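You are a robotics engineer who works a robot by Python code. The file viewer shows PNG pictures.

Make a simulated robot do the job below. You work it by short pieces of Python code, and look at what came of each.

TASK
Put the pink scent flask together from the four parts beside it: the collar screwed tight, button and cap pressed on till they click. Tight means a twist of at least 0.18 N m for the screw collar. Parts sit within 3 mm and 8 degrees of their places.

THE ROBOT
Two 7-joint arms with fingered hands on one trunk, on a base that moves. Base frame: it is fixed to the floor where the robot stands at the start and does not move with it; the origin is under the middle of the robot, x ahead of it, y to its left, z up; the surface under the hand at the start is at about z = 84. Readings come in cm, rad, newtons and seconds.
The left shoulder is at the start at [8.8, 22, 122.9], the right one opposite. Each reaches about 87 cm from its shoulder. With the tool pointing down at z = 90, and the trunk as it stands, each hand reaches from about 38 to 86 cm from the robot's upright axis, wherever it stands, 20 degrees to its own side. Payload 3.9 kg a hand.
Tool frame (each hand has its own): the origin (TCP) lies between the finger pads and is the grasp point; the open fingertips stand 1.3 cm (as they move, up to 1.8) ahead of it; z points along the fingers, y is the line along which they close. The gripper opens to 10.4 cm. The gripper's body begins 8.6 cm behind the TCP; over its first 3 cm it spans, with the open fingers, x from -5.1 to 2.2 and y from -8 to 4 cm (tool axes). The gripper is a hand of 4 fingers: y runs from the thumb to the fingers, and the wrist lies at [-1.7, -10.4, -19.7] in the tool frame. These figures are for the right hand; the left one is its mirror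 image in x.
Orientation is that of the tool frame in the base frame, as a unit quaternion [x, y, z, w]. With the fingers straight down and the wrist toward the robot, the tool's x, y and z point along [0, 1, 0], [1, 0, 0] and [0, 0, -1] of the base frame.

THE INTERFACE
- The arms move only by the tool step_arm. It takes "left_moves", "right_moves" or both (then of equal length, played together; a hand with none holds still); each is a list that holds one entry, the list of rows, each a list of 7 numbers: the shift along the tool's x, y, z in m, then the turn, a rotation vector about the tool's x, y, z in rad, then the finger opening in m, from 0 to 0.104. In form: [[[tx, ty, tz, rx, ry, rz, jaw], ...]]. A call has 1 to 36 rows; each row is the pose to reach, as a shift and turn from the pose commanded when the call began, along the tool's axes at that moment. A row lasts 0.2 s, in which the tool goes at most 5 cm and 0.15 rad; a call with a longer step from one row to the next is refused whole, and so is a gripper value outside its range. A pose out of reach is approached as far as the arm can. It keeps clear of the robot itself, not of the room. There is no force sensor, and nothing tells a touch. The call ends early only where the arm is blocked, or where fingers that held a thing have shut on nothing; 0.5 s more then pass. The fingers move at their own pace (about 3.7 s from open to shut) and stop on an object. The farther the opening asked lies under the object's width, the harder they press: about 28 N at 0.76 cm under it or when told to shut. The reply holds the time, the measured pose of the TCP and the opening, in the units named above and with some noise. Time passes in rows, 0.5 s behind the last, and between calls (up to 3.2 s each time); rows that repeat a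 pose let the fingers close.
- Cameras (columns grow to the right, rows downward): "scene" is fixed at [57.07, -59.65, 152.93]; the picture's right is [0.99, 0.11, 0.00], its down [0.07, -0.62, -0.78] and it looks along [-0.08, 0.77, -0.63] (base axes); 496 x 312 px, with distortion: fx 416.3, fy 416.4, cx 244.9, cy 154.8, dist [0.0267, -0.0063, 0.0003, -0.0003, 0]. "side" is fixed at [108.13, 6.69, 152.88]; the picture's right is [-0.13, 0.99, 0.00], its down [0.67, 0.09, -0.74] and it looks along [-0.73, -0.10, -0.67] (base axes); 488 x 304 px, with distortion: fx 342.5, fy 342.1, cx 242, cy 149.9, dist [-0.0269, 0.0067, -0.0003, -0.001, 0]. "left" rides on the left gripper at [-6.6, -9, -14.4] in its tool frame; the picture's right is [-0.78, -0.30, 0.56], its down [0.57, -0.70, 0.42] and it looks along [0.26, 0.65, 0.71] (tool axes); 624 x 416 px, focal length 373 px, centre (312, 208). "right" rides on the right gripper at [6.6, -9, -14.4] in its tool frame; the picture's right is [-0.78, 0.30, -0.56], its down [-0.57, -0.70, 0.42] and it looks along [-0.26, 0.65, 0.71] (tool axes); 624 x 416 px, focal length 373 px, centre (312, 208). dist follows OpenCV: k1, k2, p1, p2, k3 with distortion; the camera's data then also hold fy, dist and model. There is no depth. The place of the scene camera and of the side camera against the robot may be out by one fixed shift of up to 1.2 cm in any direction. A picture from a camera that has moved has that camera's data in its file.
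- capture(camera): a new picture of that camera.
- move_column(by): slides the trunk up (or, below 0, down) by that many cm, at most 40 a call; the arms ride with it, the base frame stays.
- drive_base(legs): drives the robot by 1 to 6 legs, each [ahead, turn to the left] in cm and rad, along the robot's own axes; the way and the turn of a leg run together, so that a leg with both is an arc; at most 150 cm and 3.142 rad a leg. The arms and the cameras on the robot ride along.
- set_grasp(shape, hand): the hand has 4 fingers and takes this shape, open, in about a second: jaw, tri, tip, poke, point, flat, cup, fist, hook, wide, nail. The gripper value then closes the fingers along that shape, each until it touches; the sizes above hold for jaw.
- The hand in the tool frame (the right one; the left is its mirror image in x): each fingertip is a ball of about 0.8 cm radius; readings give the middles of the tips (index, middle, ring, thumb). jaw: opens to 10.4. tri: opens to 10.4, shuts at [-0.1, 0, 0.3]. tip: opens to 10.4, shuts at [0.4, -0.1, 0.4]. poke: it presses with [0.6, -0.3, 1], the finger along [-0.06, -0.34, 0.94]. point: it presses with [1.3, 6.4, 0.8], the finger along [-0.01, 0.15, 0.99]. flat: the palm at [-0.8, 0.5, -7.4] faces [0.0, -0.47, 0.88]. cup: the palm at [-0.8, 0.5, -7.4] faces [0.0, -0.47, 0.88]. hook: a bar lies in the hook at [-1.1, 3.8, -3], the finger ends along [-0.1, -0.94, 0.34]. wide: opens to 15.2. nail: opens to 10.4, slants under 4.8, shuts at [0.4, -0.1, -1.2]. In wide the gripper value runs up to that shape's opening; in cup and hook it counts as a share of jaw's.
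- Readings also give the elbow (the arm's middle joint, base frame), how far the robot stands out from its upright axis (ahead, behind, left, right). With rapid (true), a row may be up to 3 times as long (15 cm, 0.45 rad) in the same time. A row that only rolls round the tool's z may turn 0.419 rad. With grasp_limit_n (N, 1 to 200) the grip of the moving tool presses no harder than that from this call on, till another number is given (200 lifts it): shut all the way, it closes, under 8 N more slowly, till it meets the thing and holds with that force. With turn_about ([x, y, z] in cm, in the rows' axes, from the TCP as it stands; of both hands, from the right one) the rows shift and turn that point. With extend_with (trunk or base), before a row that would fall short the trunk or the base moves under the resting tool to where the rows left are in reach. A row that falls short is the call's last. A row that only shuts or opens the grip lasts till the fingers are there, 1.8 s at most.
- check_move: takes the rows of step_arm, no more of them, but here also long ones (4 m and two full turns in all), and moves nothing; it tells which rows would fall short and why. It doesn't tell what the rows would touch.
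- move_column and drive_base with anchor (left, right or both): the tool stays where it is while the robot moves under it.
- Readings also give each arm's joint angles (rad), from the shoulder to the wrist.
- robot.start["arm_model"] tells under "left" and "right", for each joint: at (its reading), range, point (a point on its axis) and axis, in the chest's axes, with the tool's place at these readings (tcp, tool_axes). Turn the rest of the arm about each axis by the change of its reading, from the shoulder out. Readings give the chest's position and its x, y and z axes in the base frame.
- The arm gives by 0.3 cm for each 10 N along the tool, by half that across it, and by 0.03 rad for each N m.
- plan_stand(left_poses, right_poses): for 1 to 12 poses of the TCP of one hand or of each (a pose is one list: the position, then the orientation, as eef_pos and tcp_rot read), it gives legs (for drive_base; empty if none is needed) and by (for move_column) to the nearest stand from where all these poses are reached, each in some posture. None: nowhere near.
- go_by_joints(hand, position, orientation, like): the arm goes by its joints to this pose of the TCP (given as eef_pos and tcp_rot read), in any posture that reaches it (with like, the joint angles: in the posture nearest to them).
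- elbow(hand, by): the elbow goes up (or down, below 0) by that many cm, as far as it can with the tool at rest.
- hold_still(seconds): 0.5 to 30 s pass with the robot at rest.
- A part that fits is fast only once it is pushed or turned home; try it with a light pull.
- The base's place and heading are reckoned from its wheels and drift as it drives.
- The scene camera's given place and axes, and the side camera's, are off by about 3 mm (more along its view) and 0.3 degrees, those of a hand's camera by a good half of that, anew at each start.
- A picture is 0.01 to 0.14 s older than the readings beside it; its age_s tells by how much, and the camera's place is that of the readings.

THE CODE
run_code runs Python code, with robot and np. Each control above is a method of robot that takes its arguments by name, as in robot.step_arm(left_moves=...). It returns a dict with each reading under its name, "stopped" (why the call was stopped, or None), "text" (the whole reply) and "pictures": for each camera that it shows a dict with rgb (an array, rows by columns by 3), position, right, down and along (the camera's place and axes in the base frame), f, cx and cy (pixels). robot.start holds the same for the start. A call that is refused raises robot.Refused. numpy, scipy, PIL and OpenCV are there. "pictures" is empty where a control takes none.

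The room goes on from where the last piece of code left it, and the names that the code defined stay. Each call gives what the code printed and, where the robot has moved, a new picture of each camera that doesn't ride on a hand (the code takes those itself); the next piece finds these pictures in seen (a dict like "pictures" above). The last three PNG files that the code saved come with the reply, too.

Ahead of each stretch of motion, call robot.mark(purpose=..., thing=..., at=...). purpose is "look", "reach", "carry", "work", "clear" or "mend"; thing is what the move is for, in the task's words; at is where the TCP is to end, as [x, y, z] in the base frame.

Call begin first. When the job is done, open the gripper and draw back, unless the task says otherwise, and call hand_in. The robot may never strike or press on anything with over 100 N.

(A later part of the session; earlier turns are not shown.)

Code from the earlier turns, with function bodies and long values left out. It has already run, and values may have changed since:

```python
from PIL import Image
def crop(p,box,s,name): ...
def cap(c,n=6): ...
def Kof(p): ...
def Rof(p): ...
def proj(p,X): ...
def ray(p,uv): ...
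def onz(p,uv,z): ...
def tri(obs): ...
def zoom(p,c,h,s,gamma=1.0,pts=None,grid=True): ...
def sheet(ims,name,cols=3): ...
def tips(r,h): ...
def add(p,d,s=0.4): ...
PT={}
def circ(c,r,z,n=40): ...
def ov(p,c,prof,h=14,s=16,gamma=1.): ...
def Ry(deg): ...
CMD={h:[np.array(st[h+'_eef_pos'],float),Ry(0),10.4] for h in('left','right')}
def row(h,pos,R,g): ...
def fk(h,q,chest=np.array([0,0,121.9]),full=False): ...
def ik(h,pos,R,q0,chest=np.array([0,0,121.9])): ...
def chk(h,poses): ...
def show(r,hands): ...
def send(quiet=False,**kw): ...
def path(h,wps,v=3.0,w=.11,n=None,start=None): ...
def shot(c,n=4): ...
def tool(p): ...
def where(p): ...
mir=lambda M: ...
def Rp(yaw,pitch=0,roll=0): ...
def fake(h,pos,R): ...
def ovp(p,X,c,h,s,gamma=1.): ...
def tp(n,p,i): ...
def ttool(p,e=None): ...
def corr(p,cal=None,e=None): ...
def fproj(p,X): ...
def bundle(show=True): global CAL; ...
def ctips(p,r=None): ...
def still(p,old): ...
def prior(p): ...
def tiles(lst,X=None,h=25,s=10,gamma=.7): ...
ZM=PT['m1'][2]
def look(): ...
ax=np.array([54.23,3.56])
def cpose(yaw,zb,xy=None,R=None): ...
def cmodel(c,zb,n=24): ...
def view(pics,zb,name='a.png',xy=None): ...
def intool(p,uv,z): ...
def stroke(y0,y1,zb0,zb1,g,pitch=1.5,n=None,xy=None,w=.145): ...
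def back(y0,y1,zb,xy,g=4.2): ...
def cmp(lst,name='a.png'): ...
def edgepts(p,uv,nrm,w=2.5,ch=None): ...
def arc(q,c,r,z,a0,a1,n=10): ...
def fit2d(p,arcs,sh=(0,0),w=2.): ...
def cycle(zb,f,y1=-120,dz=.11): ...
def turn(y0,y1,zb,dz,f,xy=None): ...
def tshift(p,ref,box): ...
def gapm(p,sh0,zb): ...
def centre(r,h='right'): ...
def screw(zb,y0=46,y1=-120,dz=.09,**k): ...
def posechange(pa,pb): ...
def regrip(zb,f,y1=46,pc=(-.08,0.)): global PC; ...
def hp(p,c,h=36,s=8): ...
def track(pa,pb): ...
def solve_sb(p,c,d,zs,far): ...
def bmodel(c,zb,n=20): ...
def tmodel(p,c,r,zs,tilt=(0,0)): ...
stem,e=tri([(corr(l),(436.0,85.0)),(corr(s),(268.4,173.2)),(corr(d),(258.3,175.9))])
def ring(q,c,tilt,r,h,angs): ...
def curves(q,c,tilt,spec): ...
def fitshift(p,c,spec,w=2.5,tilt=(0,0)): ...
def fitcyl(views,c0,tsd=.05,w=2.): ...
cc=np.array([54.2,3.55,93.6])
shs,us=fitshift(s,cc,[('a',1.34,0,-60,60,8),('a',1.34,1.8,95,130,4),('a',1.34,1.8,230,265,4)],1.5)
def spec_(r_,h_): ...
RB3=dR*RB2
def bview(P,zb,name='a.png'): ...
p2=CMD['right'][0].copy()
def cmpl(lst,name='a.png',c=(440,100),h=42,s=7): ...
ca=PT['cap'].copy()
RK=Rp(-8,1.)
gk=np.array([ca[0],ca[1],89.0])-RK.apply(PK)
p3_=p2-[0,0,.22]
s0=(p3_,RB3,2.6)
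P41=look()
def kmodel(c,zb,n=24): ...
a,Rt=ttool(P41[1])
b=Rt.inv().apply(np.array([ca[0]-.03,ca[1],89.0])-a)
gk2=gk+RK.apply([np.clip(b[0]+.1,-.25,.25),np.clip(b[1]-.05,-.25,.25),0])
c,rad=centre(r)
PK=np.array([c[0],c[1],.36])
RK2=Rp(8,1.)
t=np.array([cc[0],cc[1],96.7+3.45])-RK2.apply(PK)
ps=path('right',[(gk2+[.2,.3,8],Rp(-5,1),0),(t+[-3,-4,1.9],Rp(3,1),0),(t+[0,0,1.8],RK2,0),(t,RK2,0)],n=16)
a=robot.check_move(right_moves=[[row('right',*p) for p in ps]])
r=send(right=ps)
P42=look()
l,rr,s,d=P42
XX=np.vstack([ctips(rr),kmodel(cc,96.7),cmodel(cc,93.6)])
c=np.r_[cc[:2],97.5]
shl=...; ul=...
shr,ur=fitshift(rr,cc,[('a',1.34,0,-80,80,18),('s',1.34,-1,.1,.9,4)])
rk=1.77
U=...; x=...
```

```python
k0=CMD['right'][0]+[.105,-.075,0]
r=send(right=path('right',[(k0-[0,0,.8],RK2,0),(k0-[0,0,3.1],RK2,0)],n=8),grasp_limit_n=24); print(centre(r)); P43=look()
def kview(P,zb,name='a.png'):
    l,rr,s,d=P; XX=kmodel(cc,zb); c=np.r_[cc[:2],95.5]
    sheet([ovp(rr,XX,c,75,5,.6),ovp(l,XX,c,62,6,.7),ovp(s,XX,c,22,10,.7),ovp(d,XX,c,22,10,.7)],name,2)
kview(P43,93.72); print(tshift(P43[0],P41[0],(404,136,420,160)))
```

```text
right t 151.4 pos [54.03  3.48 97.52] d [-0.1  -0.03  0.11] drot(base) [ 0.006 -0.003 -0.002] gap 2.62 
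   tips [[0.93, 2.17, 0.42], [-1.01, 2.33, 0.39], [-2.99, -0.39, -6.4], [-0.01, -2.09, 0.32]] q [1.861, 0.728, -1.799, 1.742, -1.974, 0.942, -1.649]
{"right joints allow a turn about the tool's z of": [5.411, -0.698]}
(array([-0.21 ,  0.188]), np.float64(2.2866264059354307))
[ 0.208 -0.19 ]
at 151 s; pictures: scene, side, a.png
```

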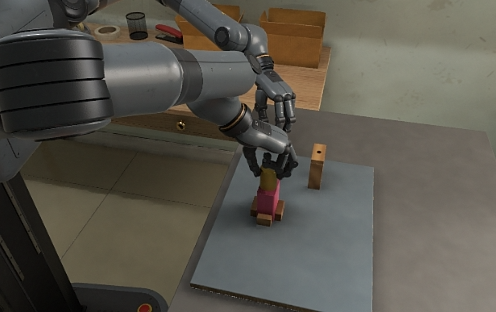

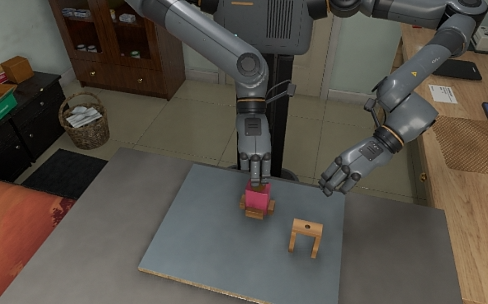

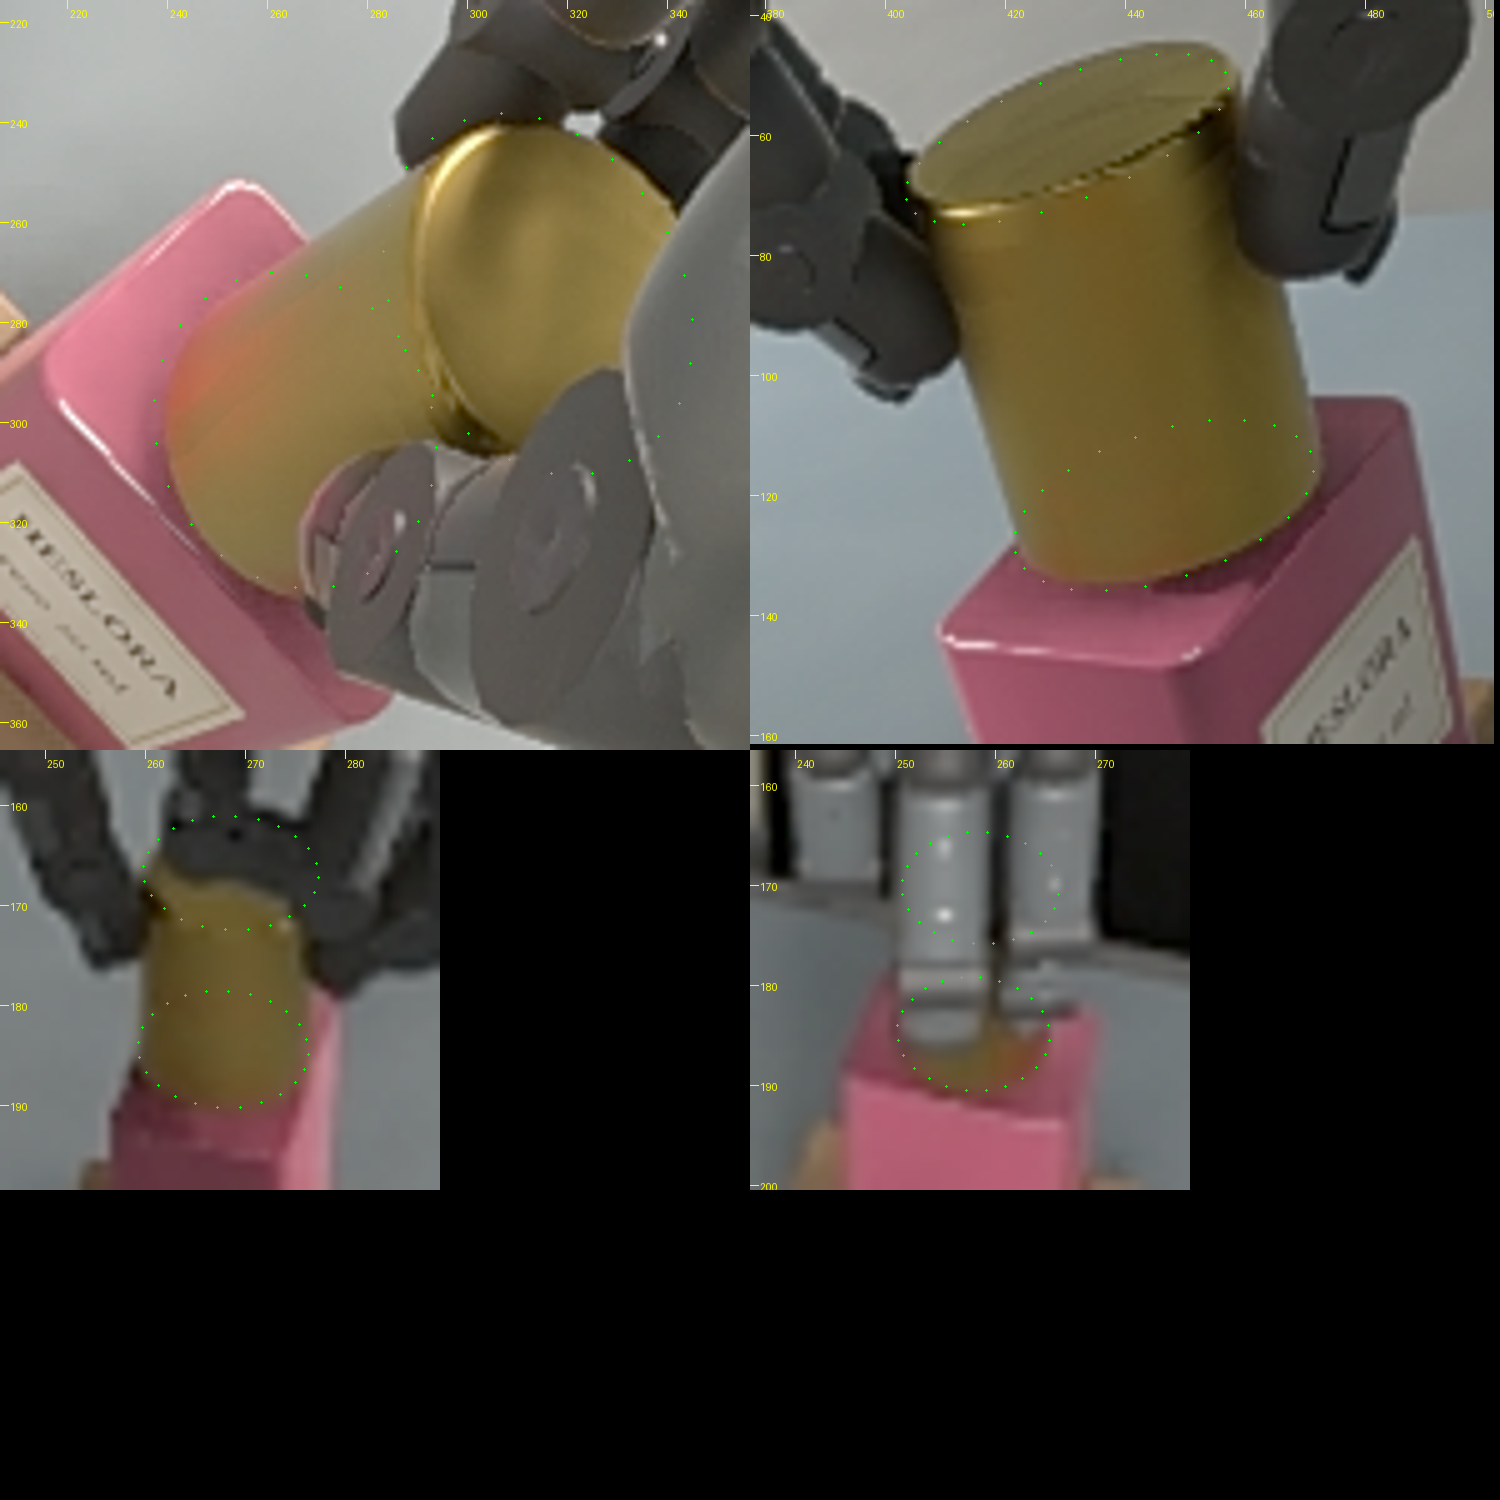

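```python
robot.mark(purpose='work',thing='cap',at=[float(v) for v in k0-[0,0,3.4]])
r=send(right=[(k0-[0,0,z],RK2,0) for z in(3.3,3.6,3.9,4.2,4.4,4.5)]); print(centre(r)); P44=look()
kview(P44,93.45); print(tshift(P44[0],P41[0],(404,136,420,160)))
```

```text
right t 152.8 pos [54.08  3.54 97.09] d [-0.05  0.03  1.08] drot(base) [ 0.008 -0.005 -0.001] gap 2.73 
   tips [[0.9, 2.1, 0.39], [-1.14, 2.22, 0.37], [-2.99, -0.39, -6.4], [-0.01, -2.11, 0.27]] q [1.868, 0.709, -1.82, 1.73, -1.977, 0.929, -1.632]
{"right joints allow a turn about the tool's z of": [5.236, -0.524]}
(array([-0.239,  0.143]), np.float64(2.2643495210330893))
[-1.741  1.344]
at 153 s; pictures: scene, side, a.png
```

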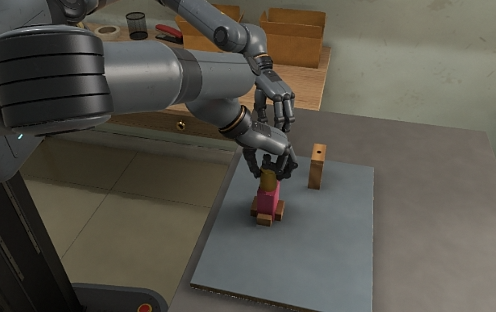

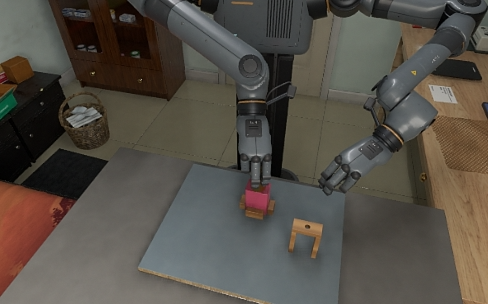

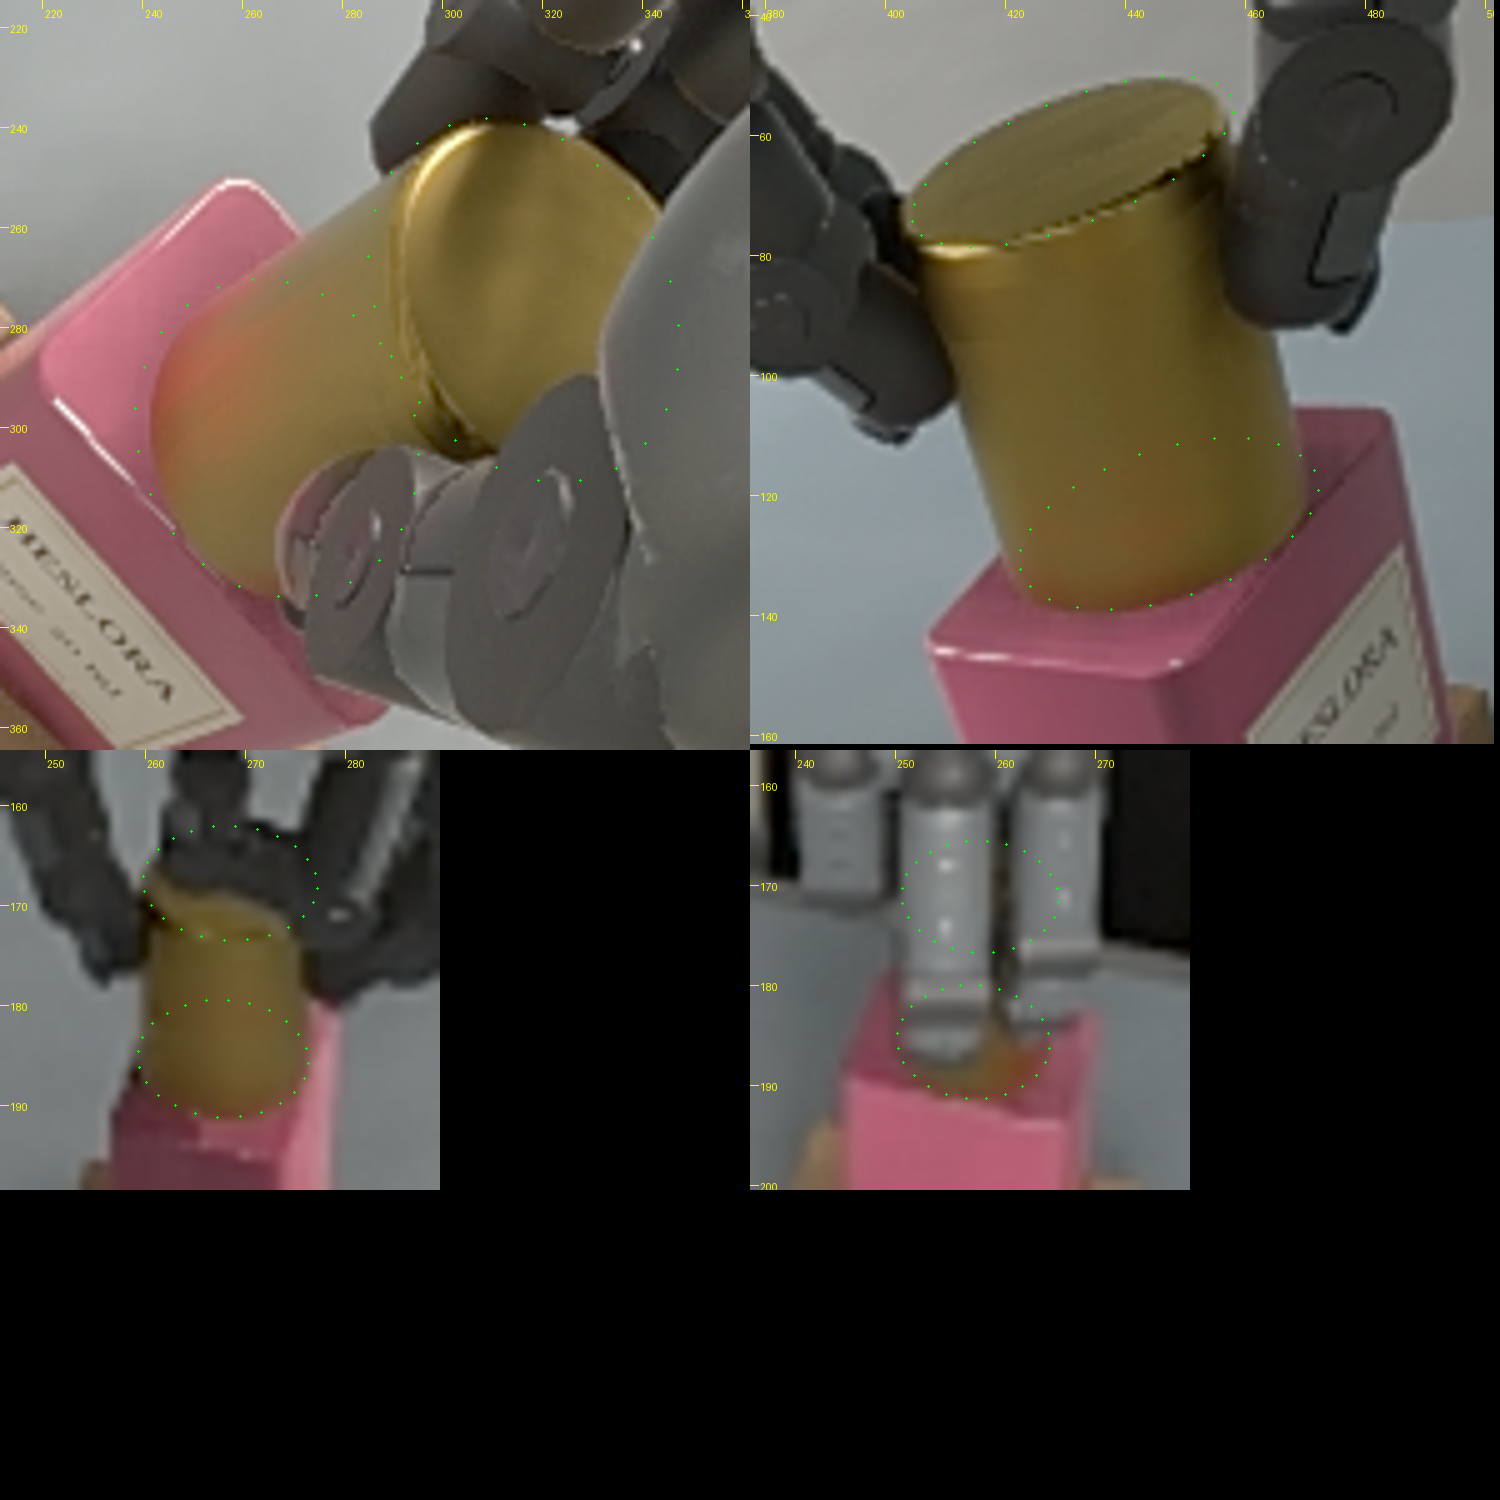

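```python
r=send(right=[(k0-[0,0,z],RK2,0) for z in(4.1,3.6,3.15,2.85)]); P45=look()
print(tshift(P45[0],P41[0],(404,136,420,160)))
sheet([zoom(p[0],(455,135),100,3,gamma=.7) for p in(P43,P44,P45)]+[zoom(P[1],(275,295),75,4,.6) for P in(P43,P44,P45)],'b.png')
```

```text
right t 154.0 pos [54.04  3.47 97.72] d [-0.09 -0.04  0.06] drot(base) [ 0.     0.002 -0.005] gap 2.6 
   tips [[0.9, 2.1, 0.39], [-1.14, 2.22, 0.37], [-2.99, -0.39, -6.4], [-0.14, -2.14, 0.31]] q [1.88, 0.724, -1.813, 1.74, -1.953, 0.939, -1.655]
{"right joints allow a turn about the tool's z of": [5.411, -0.698]}
[ 0.442 -5.368]
at 154 s; pictures: scene, side, b.png
```

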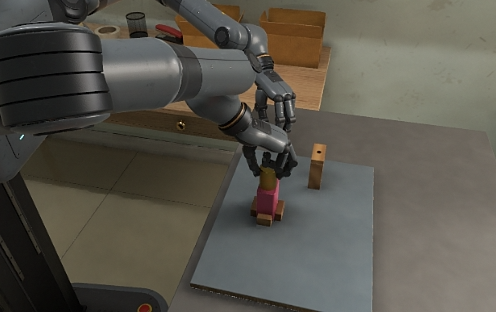

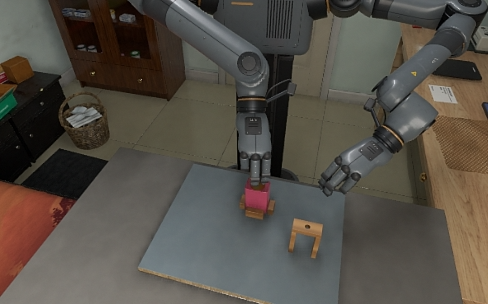

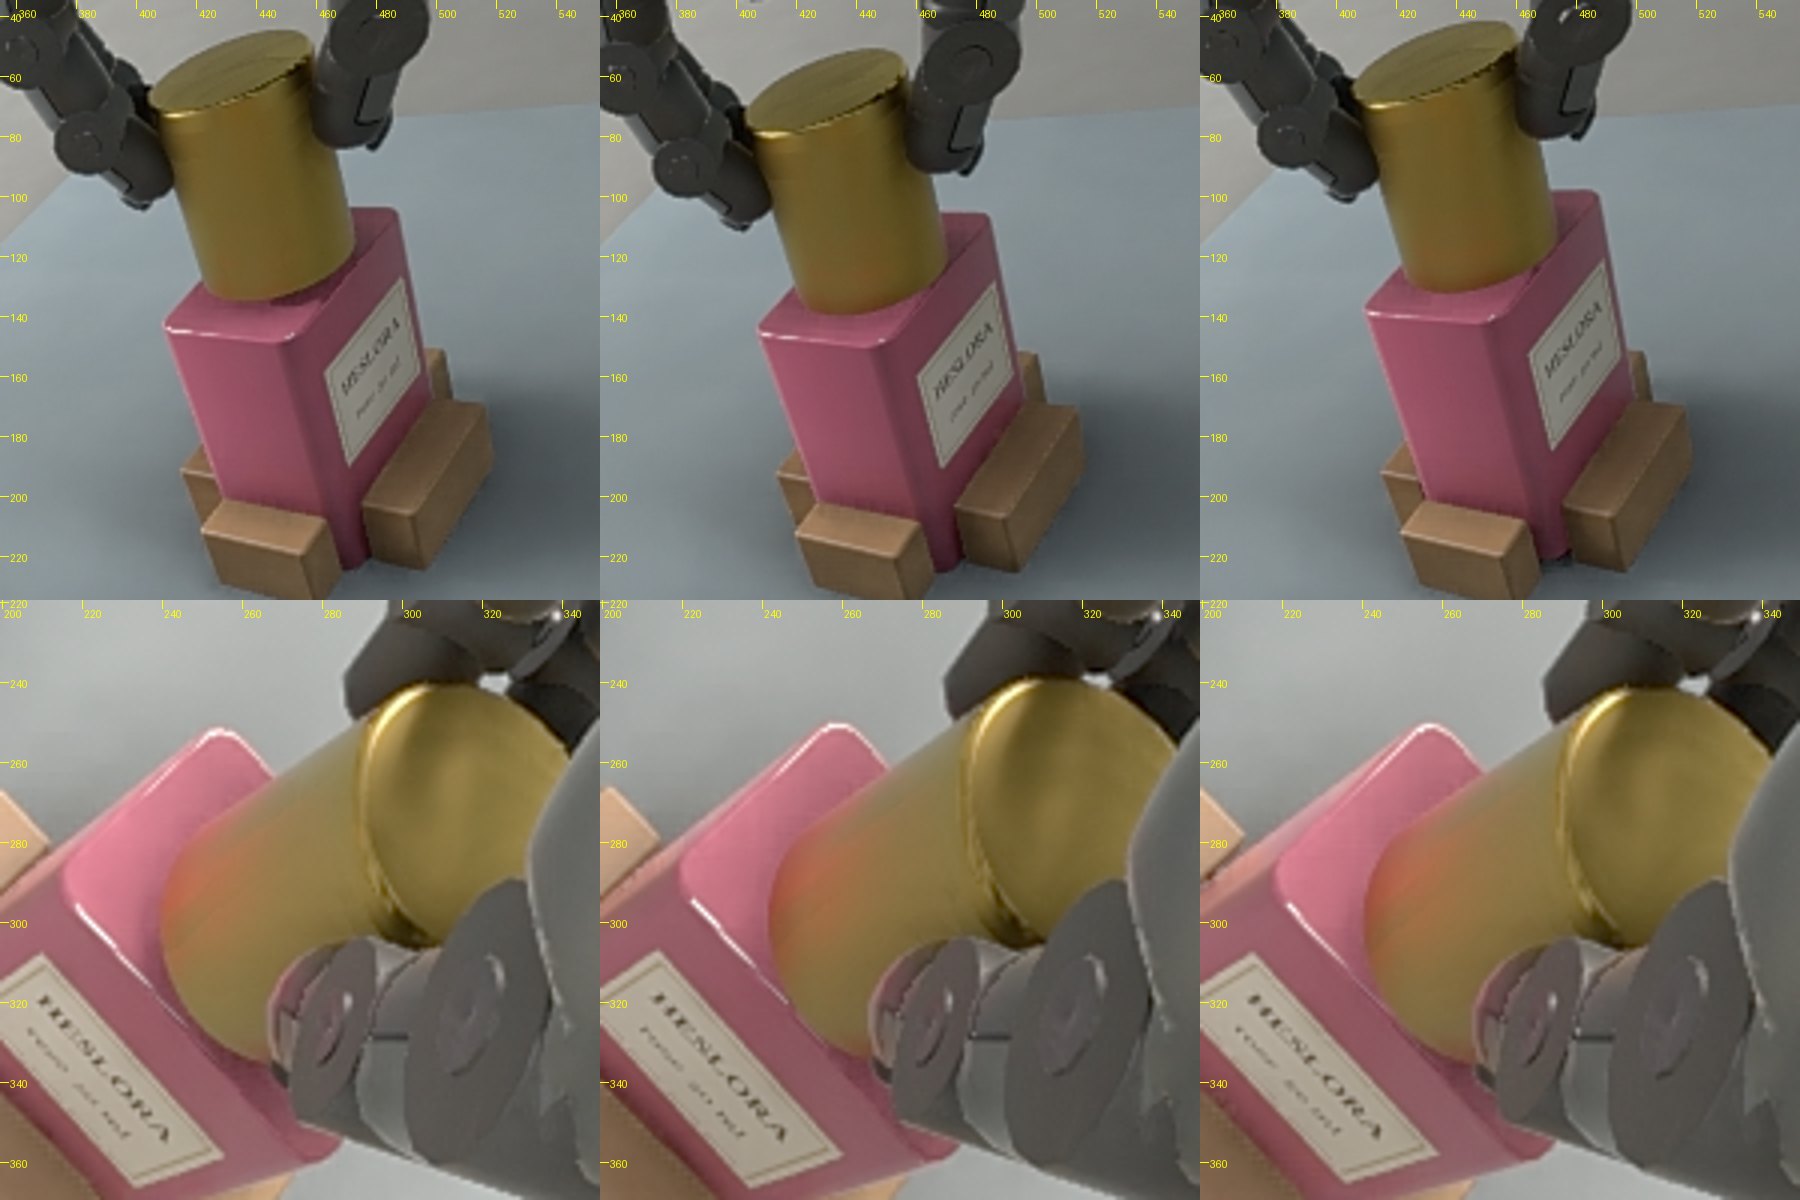

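```python
k1=k0-[0,0,3.4]; end=np.array([50,-14,108.])
robot.mark(purpose='clear',thing='cap',at=[float(v) for v in end])
s0=(k1,RK2,5.0)
ps=[(k0-[0,0,3.15],RK2,0),(k1,RK2,0),s0]+path('right',[(k1+[0,0,4],RK2,6.2),(end,Ry(0),9.)],start=s0,n=12)
a=robot.check_move(right_moves=[[row('right',*p) for p in ps]]); assert 'every row' in a['text'],a['text']
r=send(right=ps); P46=look(); l,rr,s,d=P46
print('flask shift px',tshift(l,P41[0],(404,136,420,160)))
sp=[('a',rk,0,-70,70,14),('s',rk,-1,.6,4.2,10),('s',rk,1,.6,4.2,10)]
x,U=fitcyl([(l,shl,sp),(s,shs,sp),(d,np.zeros(2),sp)],np.r_[cc[:2],93.45])
print('cap vs collar axis',x[:2]-cc[:2],'tilt deg',np.degrees(x[3:]),'bottom over shoulder',x[2]-93.42)
sheet([zoom(l,(455,140),100,4,.7),zoom(s,(268,192),40,10,.7),zoom(d,(258,192),33,12,.7)],'a.png')
```

```text
right t 158.4 pos [ 49.75 -13.88 107.98] d [-0.25  0.12 -0.02] drot(base) [ 0.006  0.003 -0.003] gap 8.93 
   tips [[1.16, 5.25, 0.39], [-1.09, 5.35, 0.38], [-3.06, -0.64, -5.37], [0.04, -5.4, 0.28]] q [2.016, 1.445, -1.833, 2.138, -1.775, 1.028, -1.948]
{"right joints allow a turn about the tool's z of": [5.585, -0.524]}
flask shift px [1.116 0.088]
fit [54.192  3.499 93.372 -0.006 -0.   ] sd [0.027 0.036 0.021 0.012 0.019] rms 0.3217341731706641
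cap vs collar axis [-0.008 -0.051] tilt deg [-0.345 -0.018] bottom over shoulder -0.04788197426691454
at 158 s; pictures: scene, side
```

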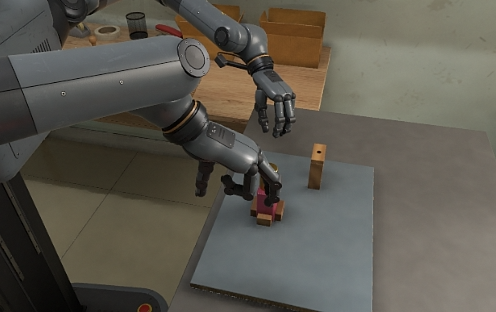

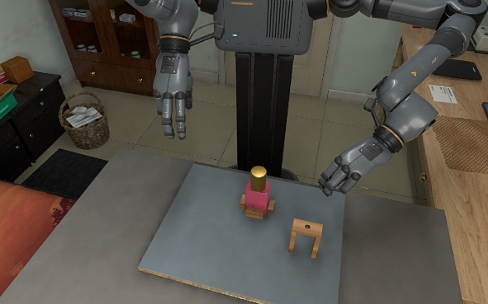

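```python
x,U=fitcyl([(l,shl,sp),(d,np.zeros(2),sp)],np.r_[cc[:2],93.45])
print('cap vs collar axis',x[:2]-cc[:2],'tilt deg',np.degrees(x[3:]),'bottom over shoulder',x[2]-93.42)
sheet([zoom(l,(455,140),100,4,.7),zoom(d,(258,192),33,12,.7)],'final.png')
```

```text
fit [54.198  3.492 93.353 -0.003 -0.008] sd [0.029 0.038 0.023 0.014 0.021] rms 0.27554391448243504
cap vs collar axis [-0.002 -0.058] tilt deg [-0.162 -0.446] bottom over shoulder -0.06682250376998411
at 158 s; pictures: final.png
```

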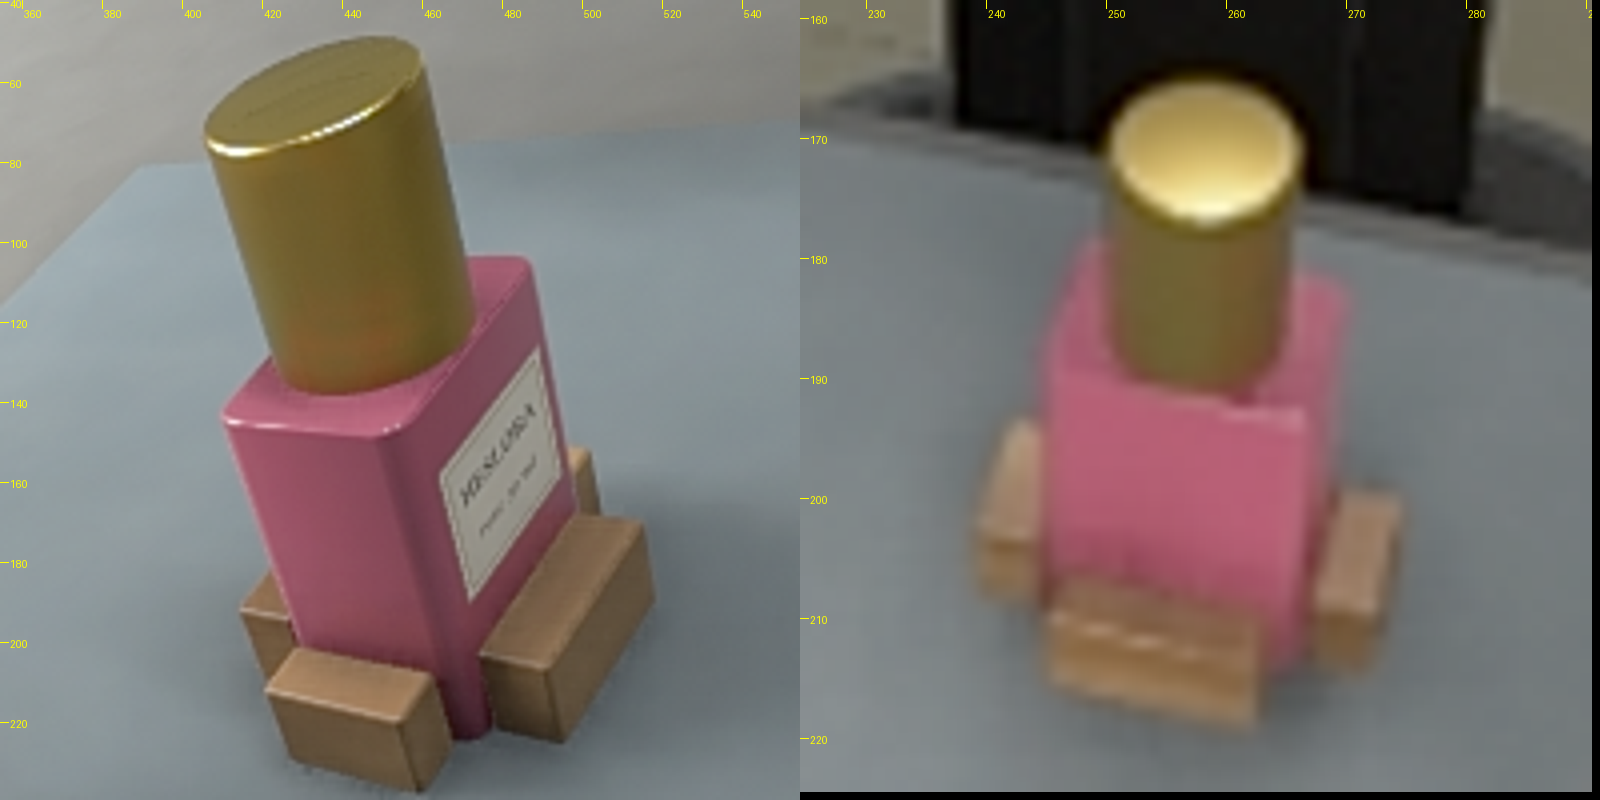

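Request:
hand_in()

```text
Handed in.
```

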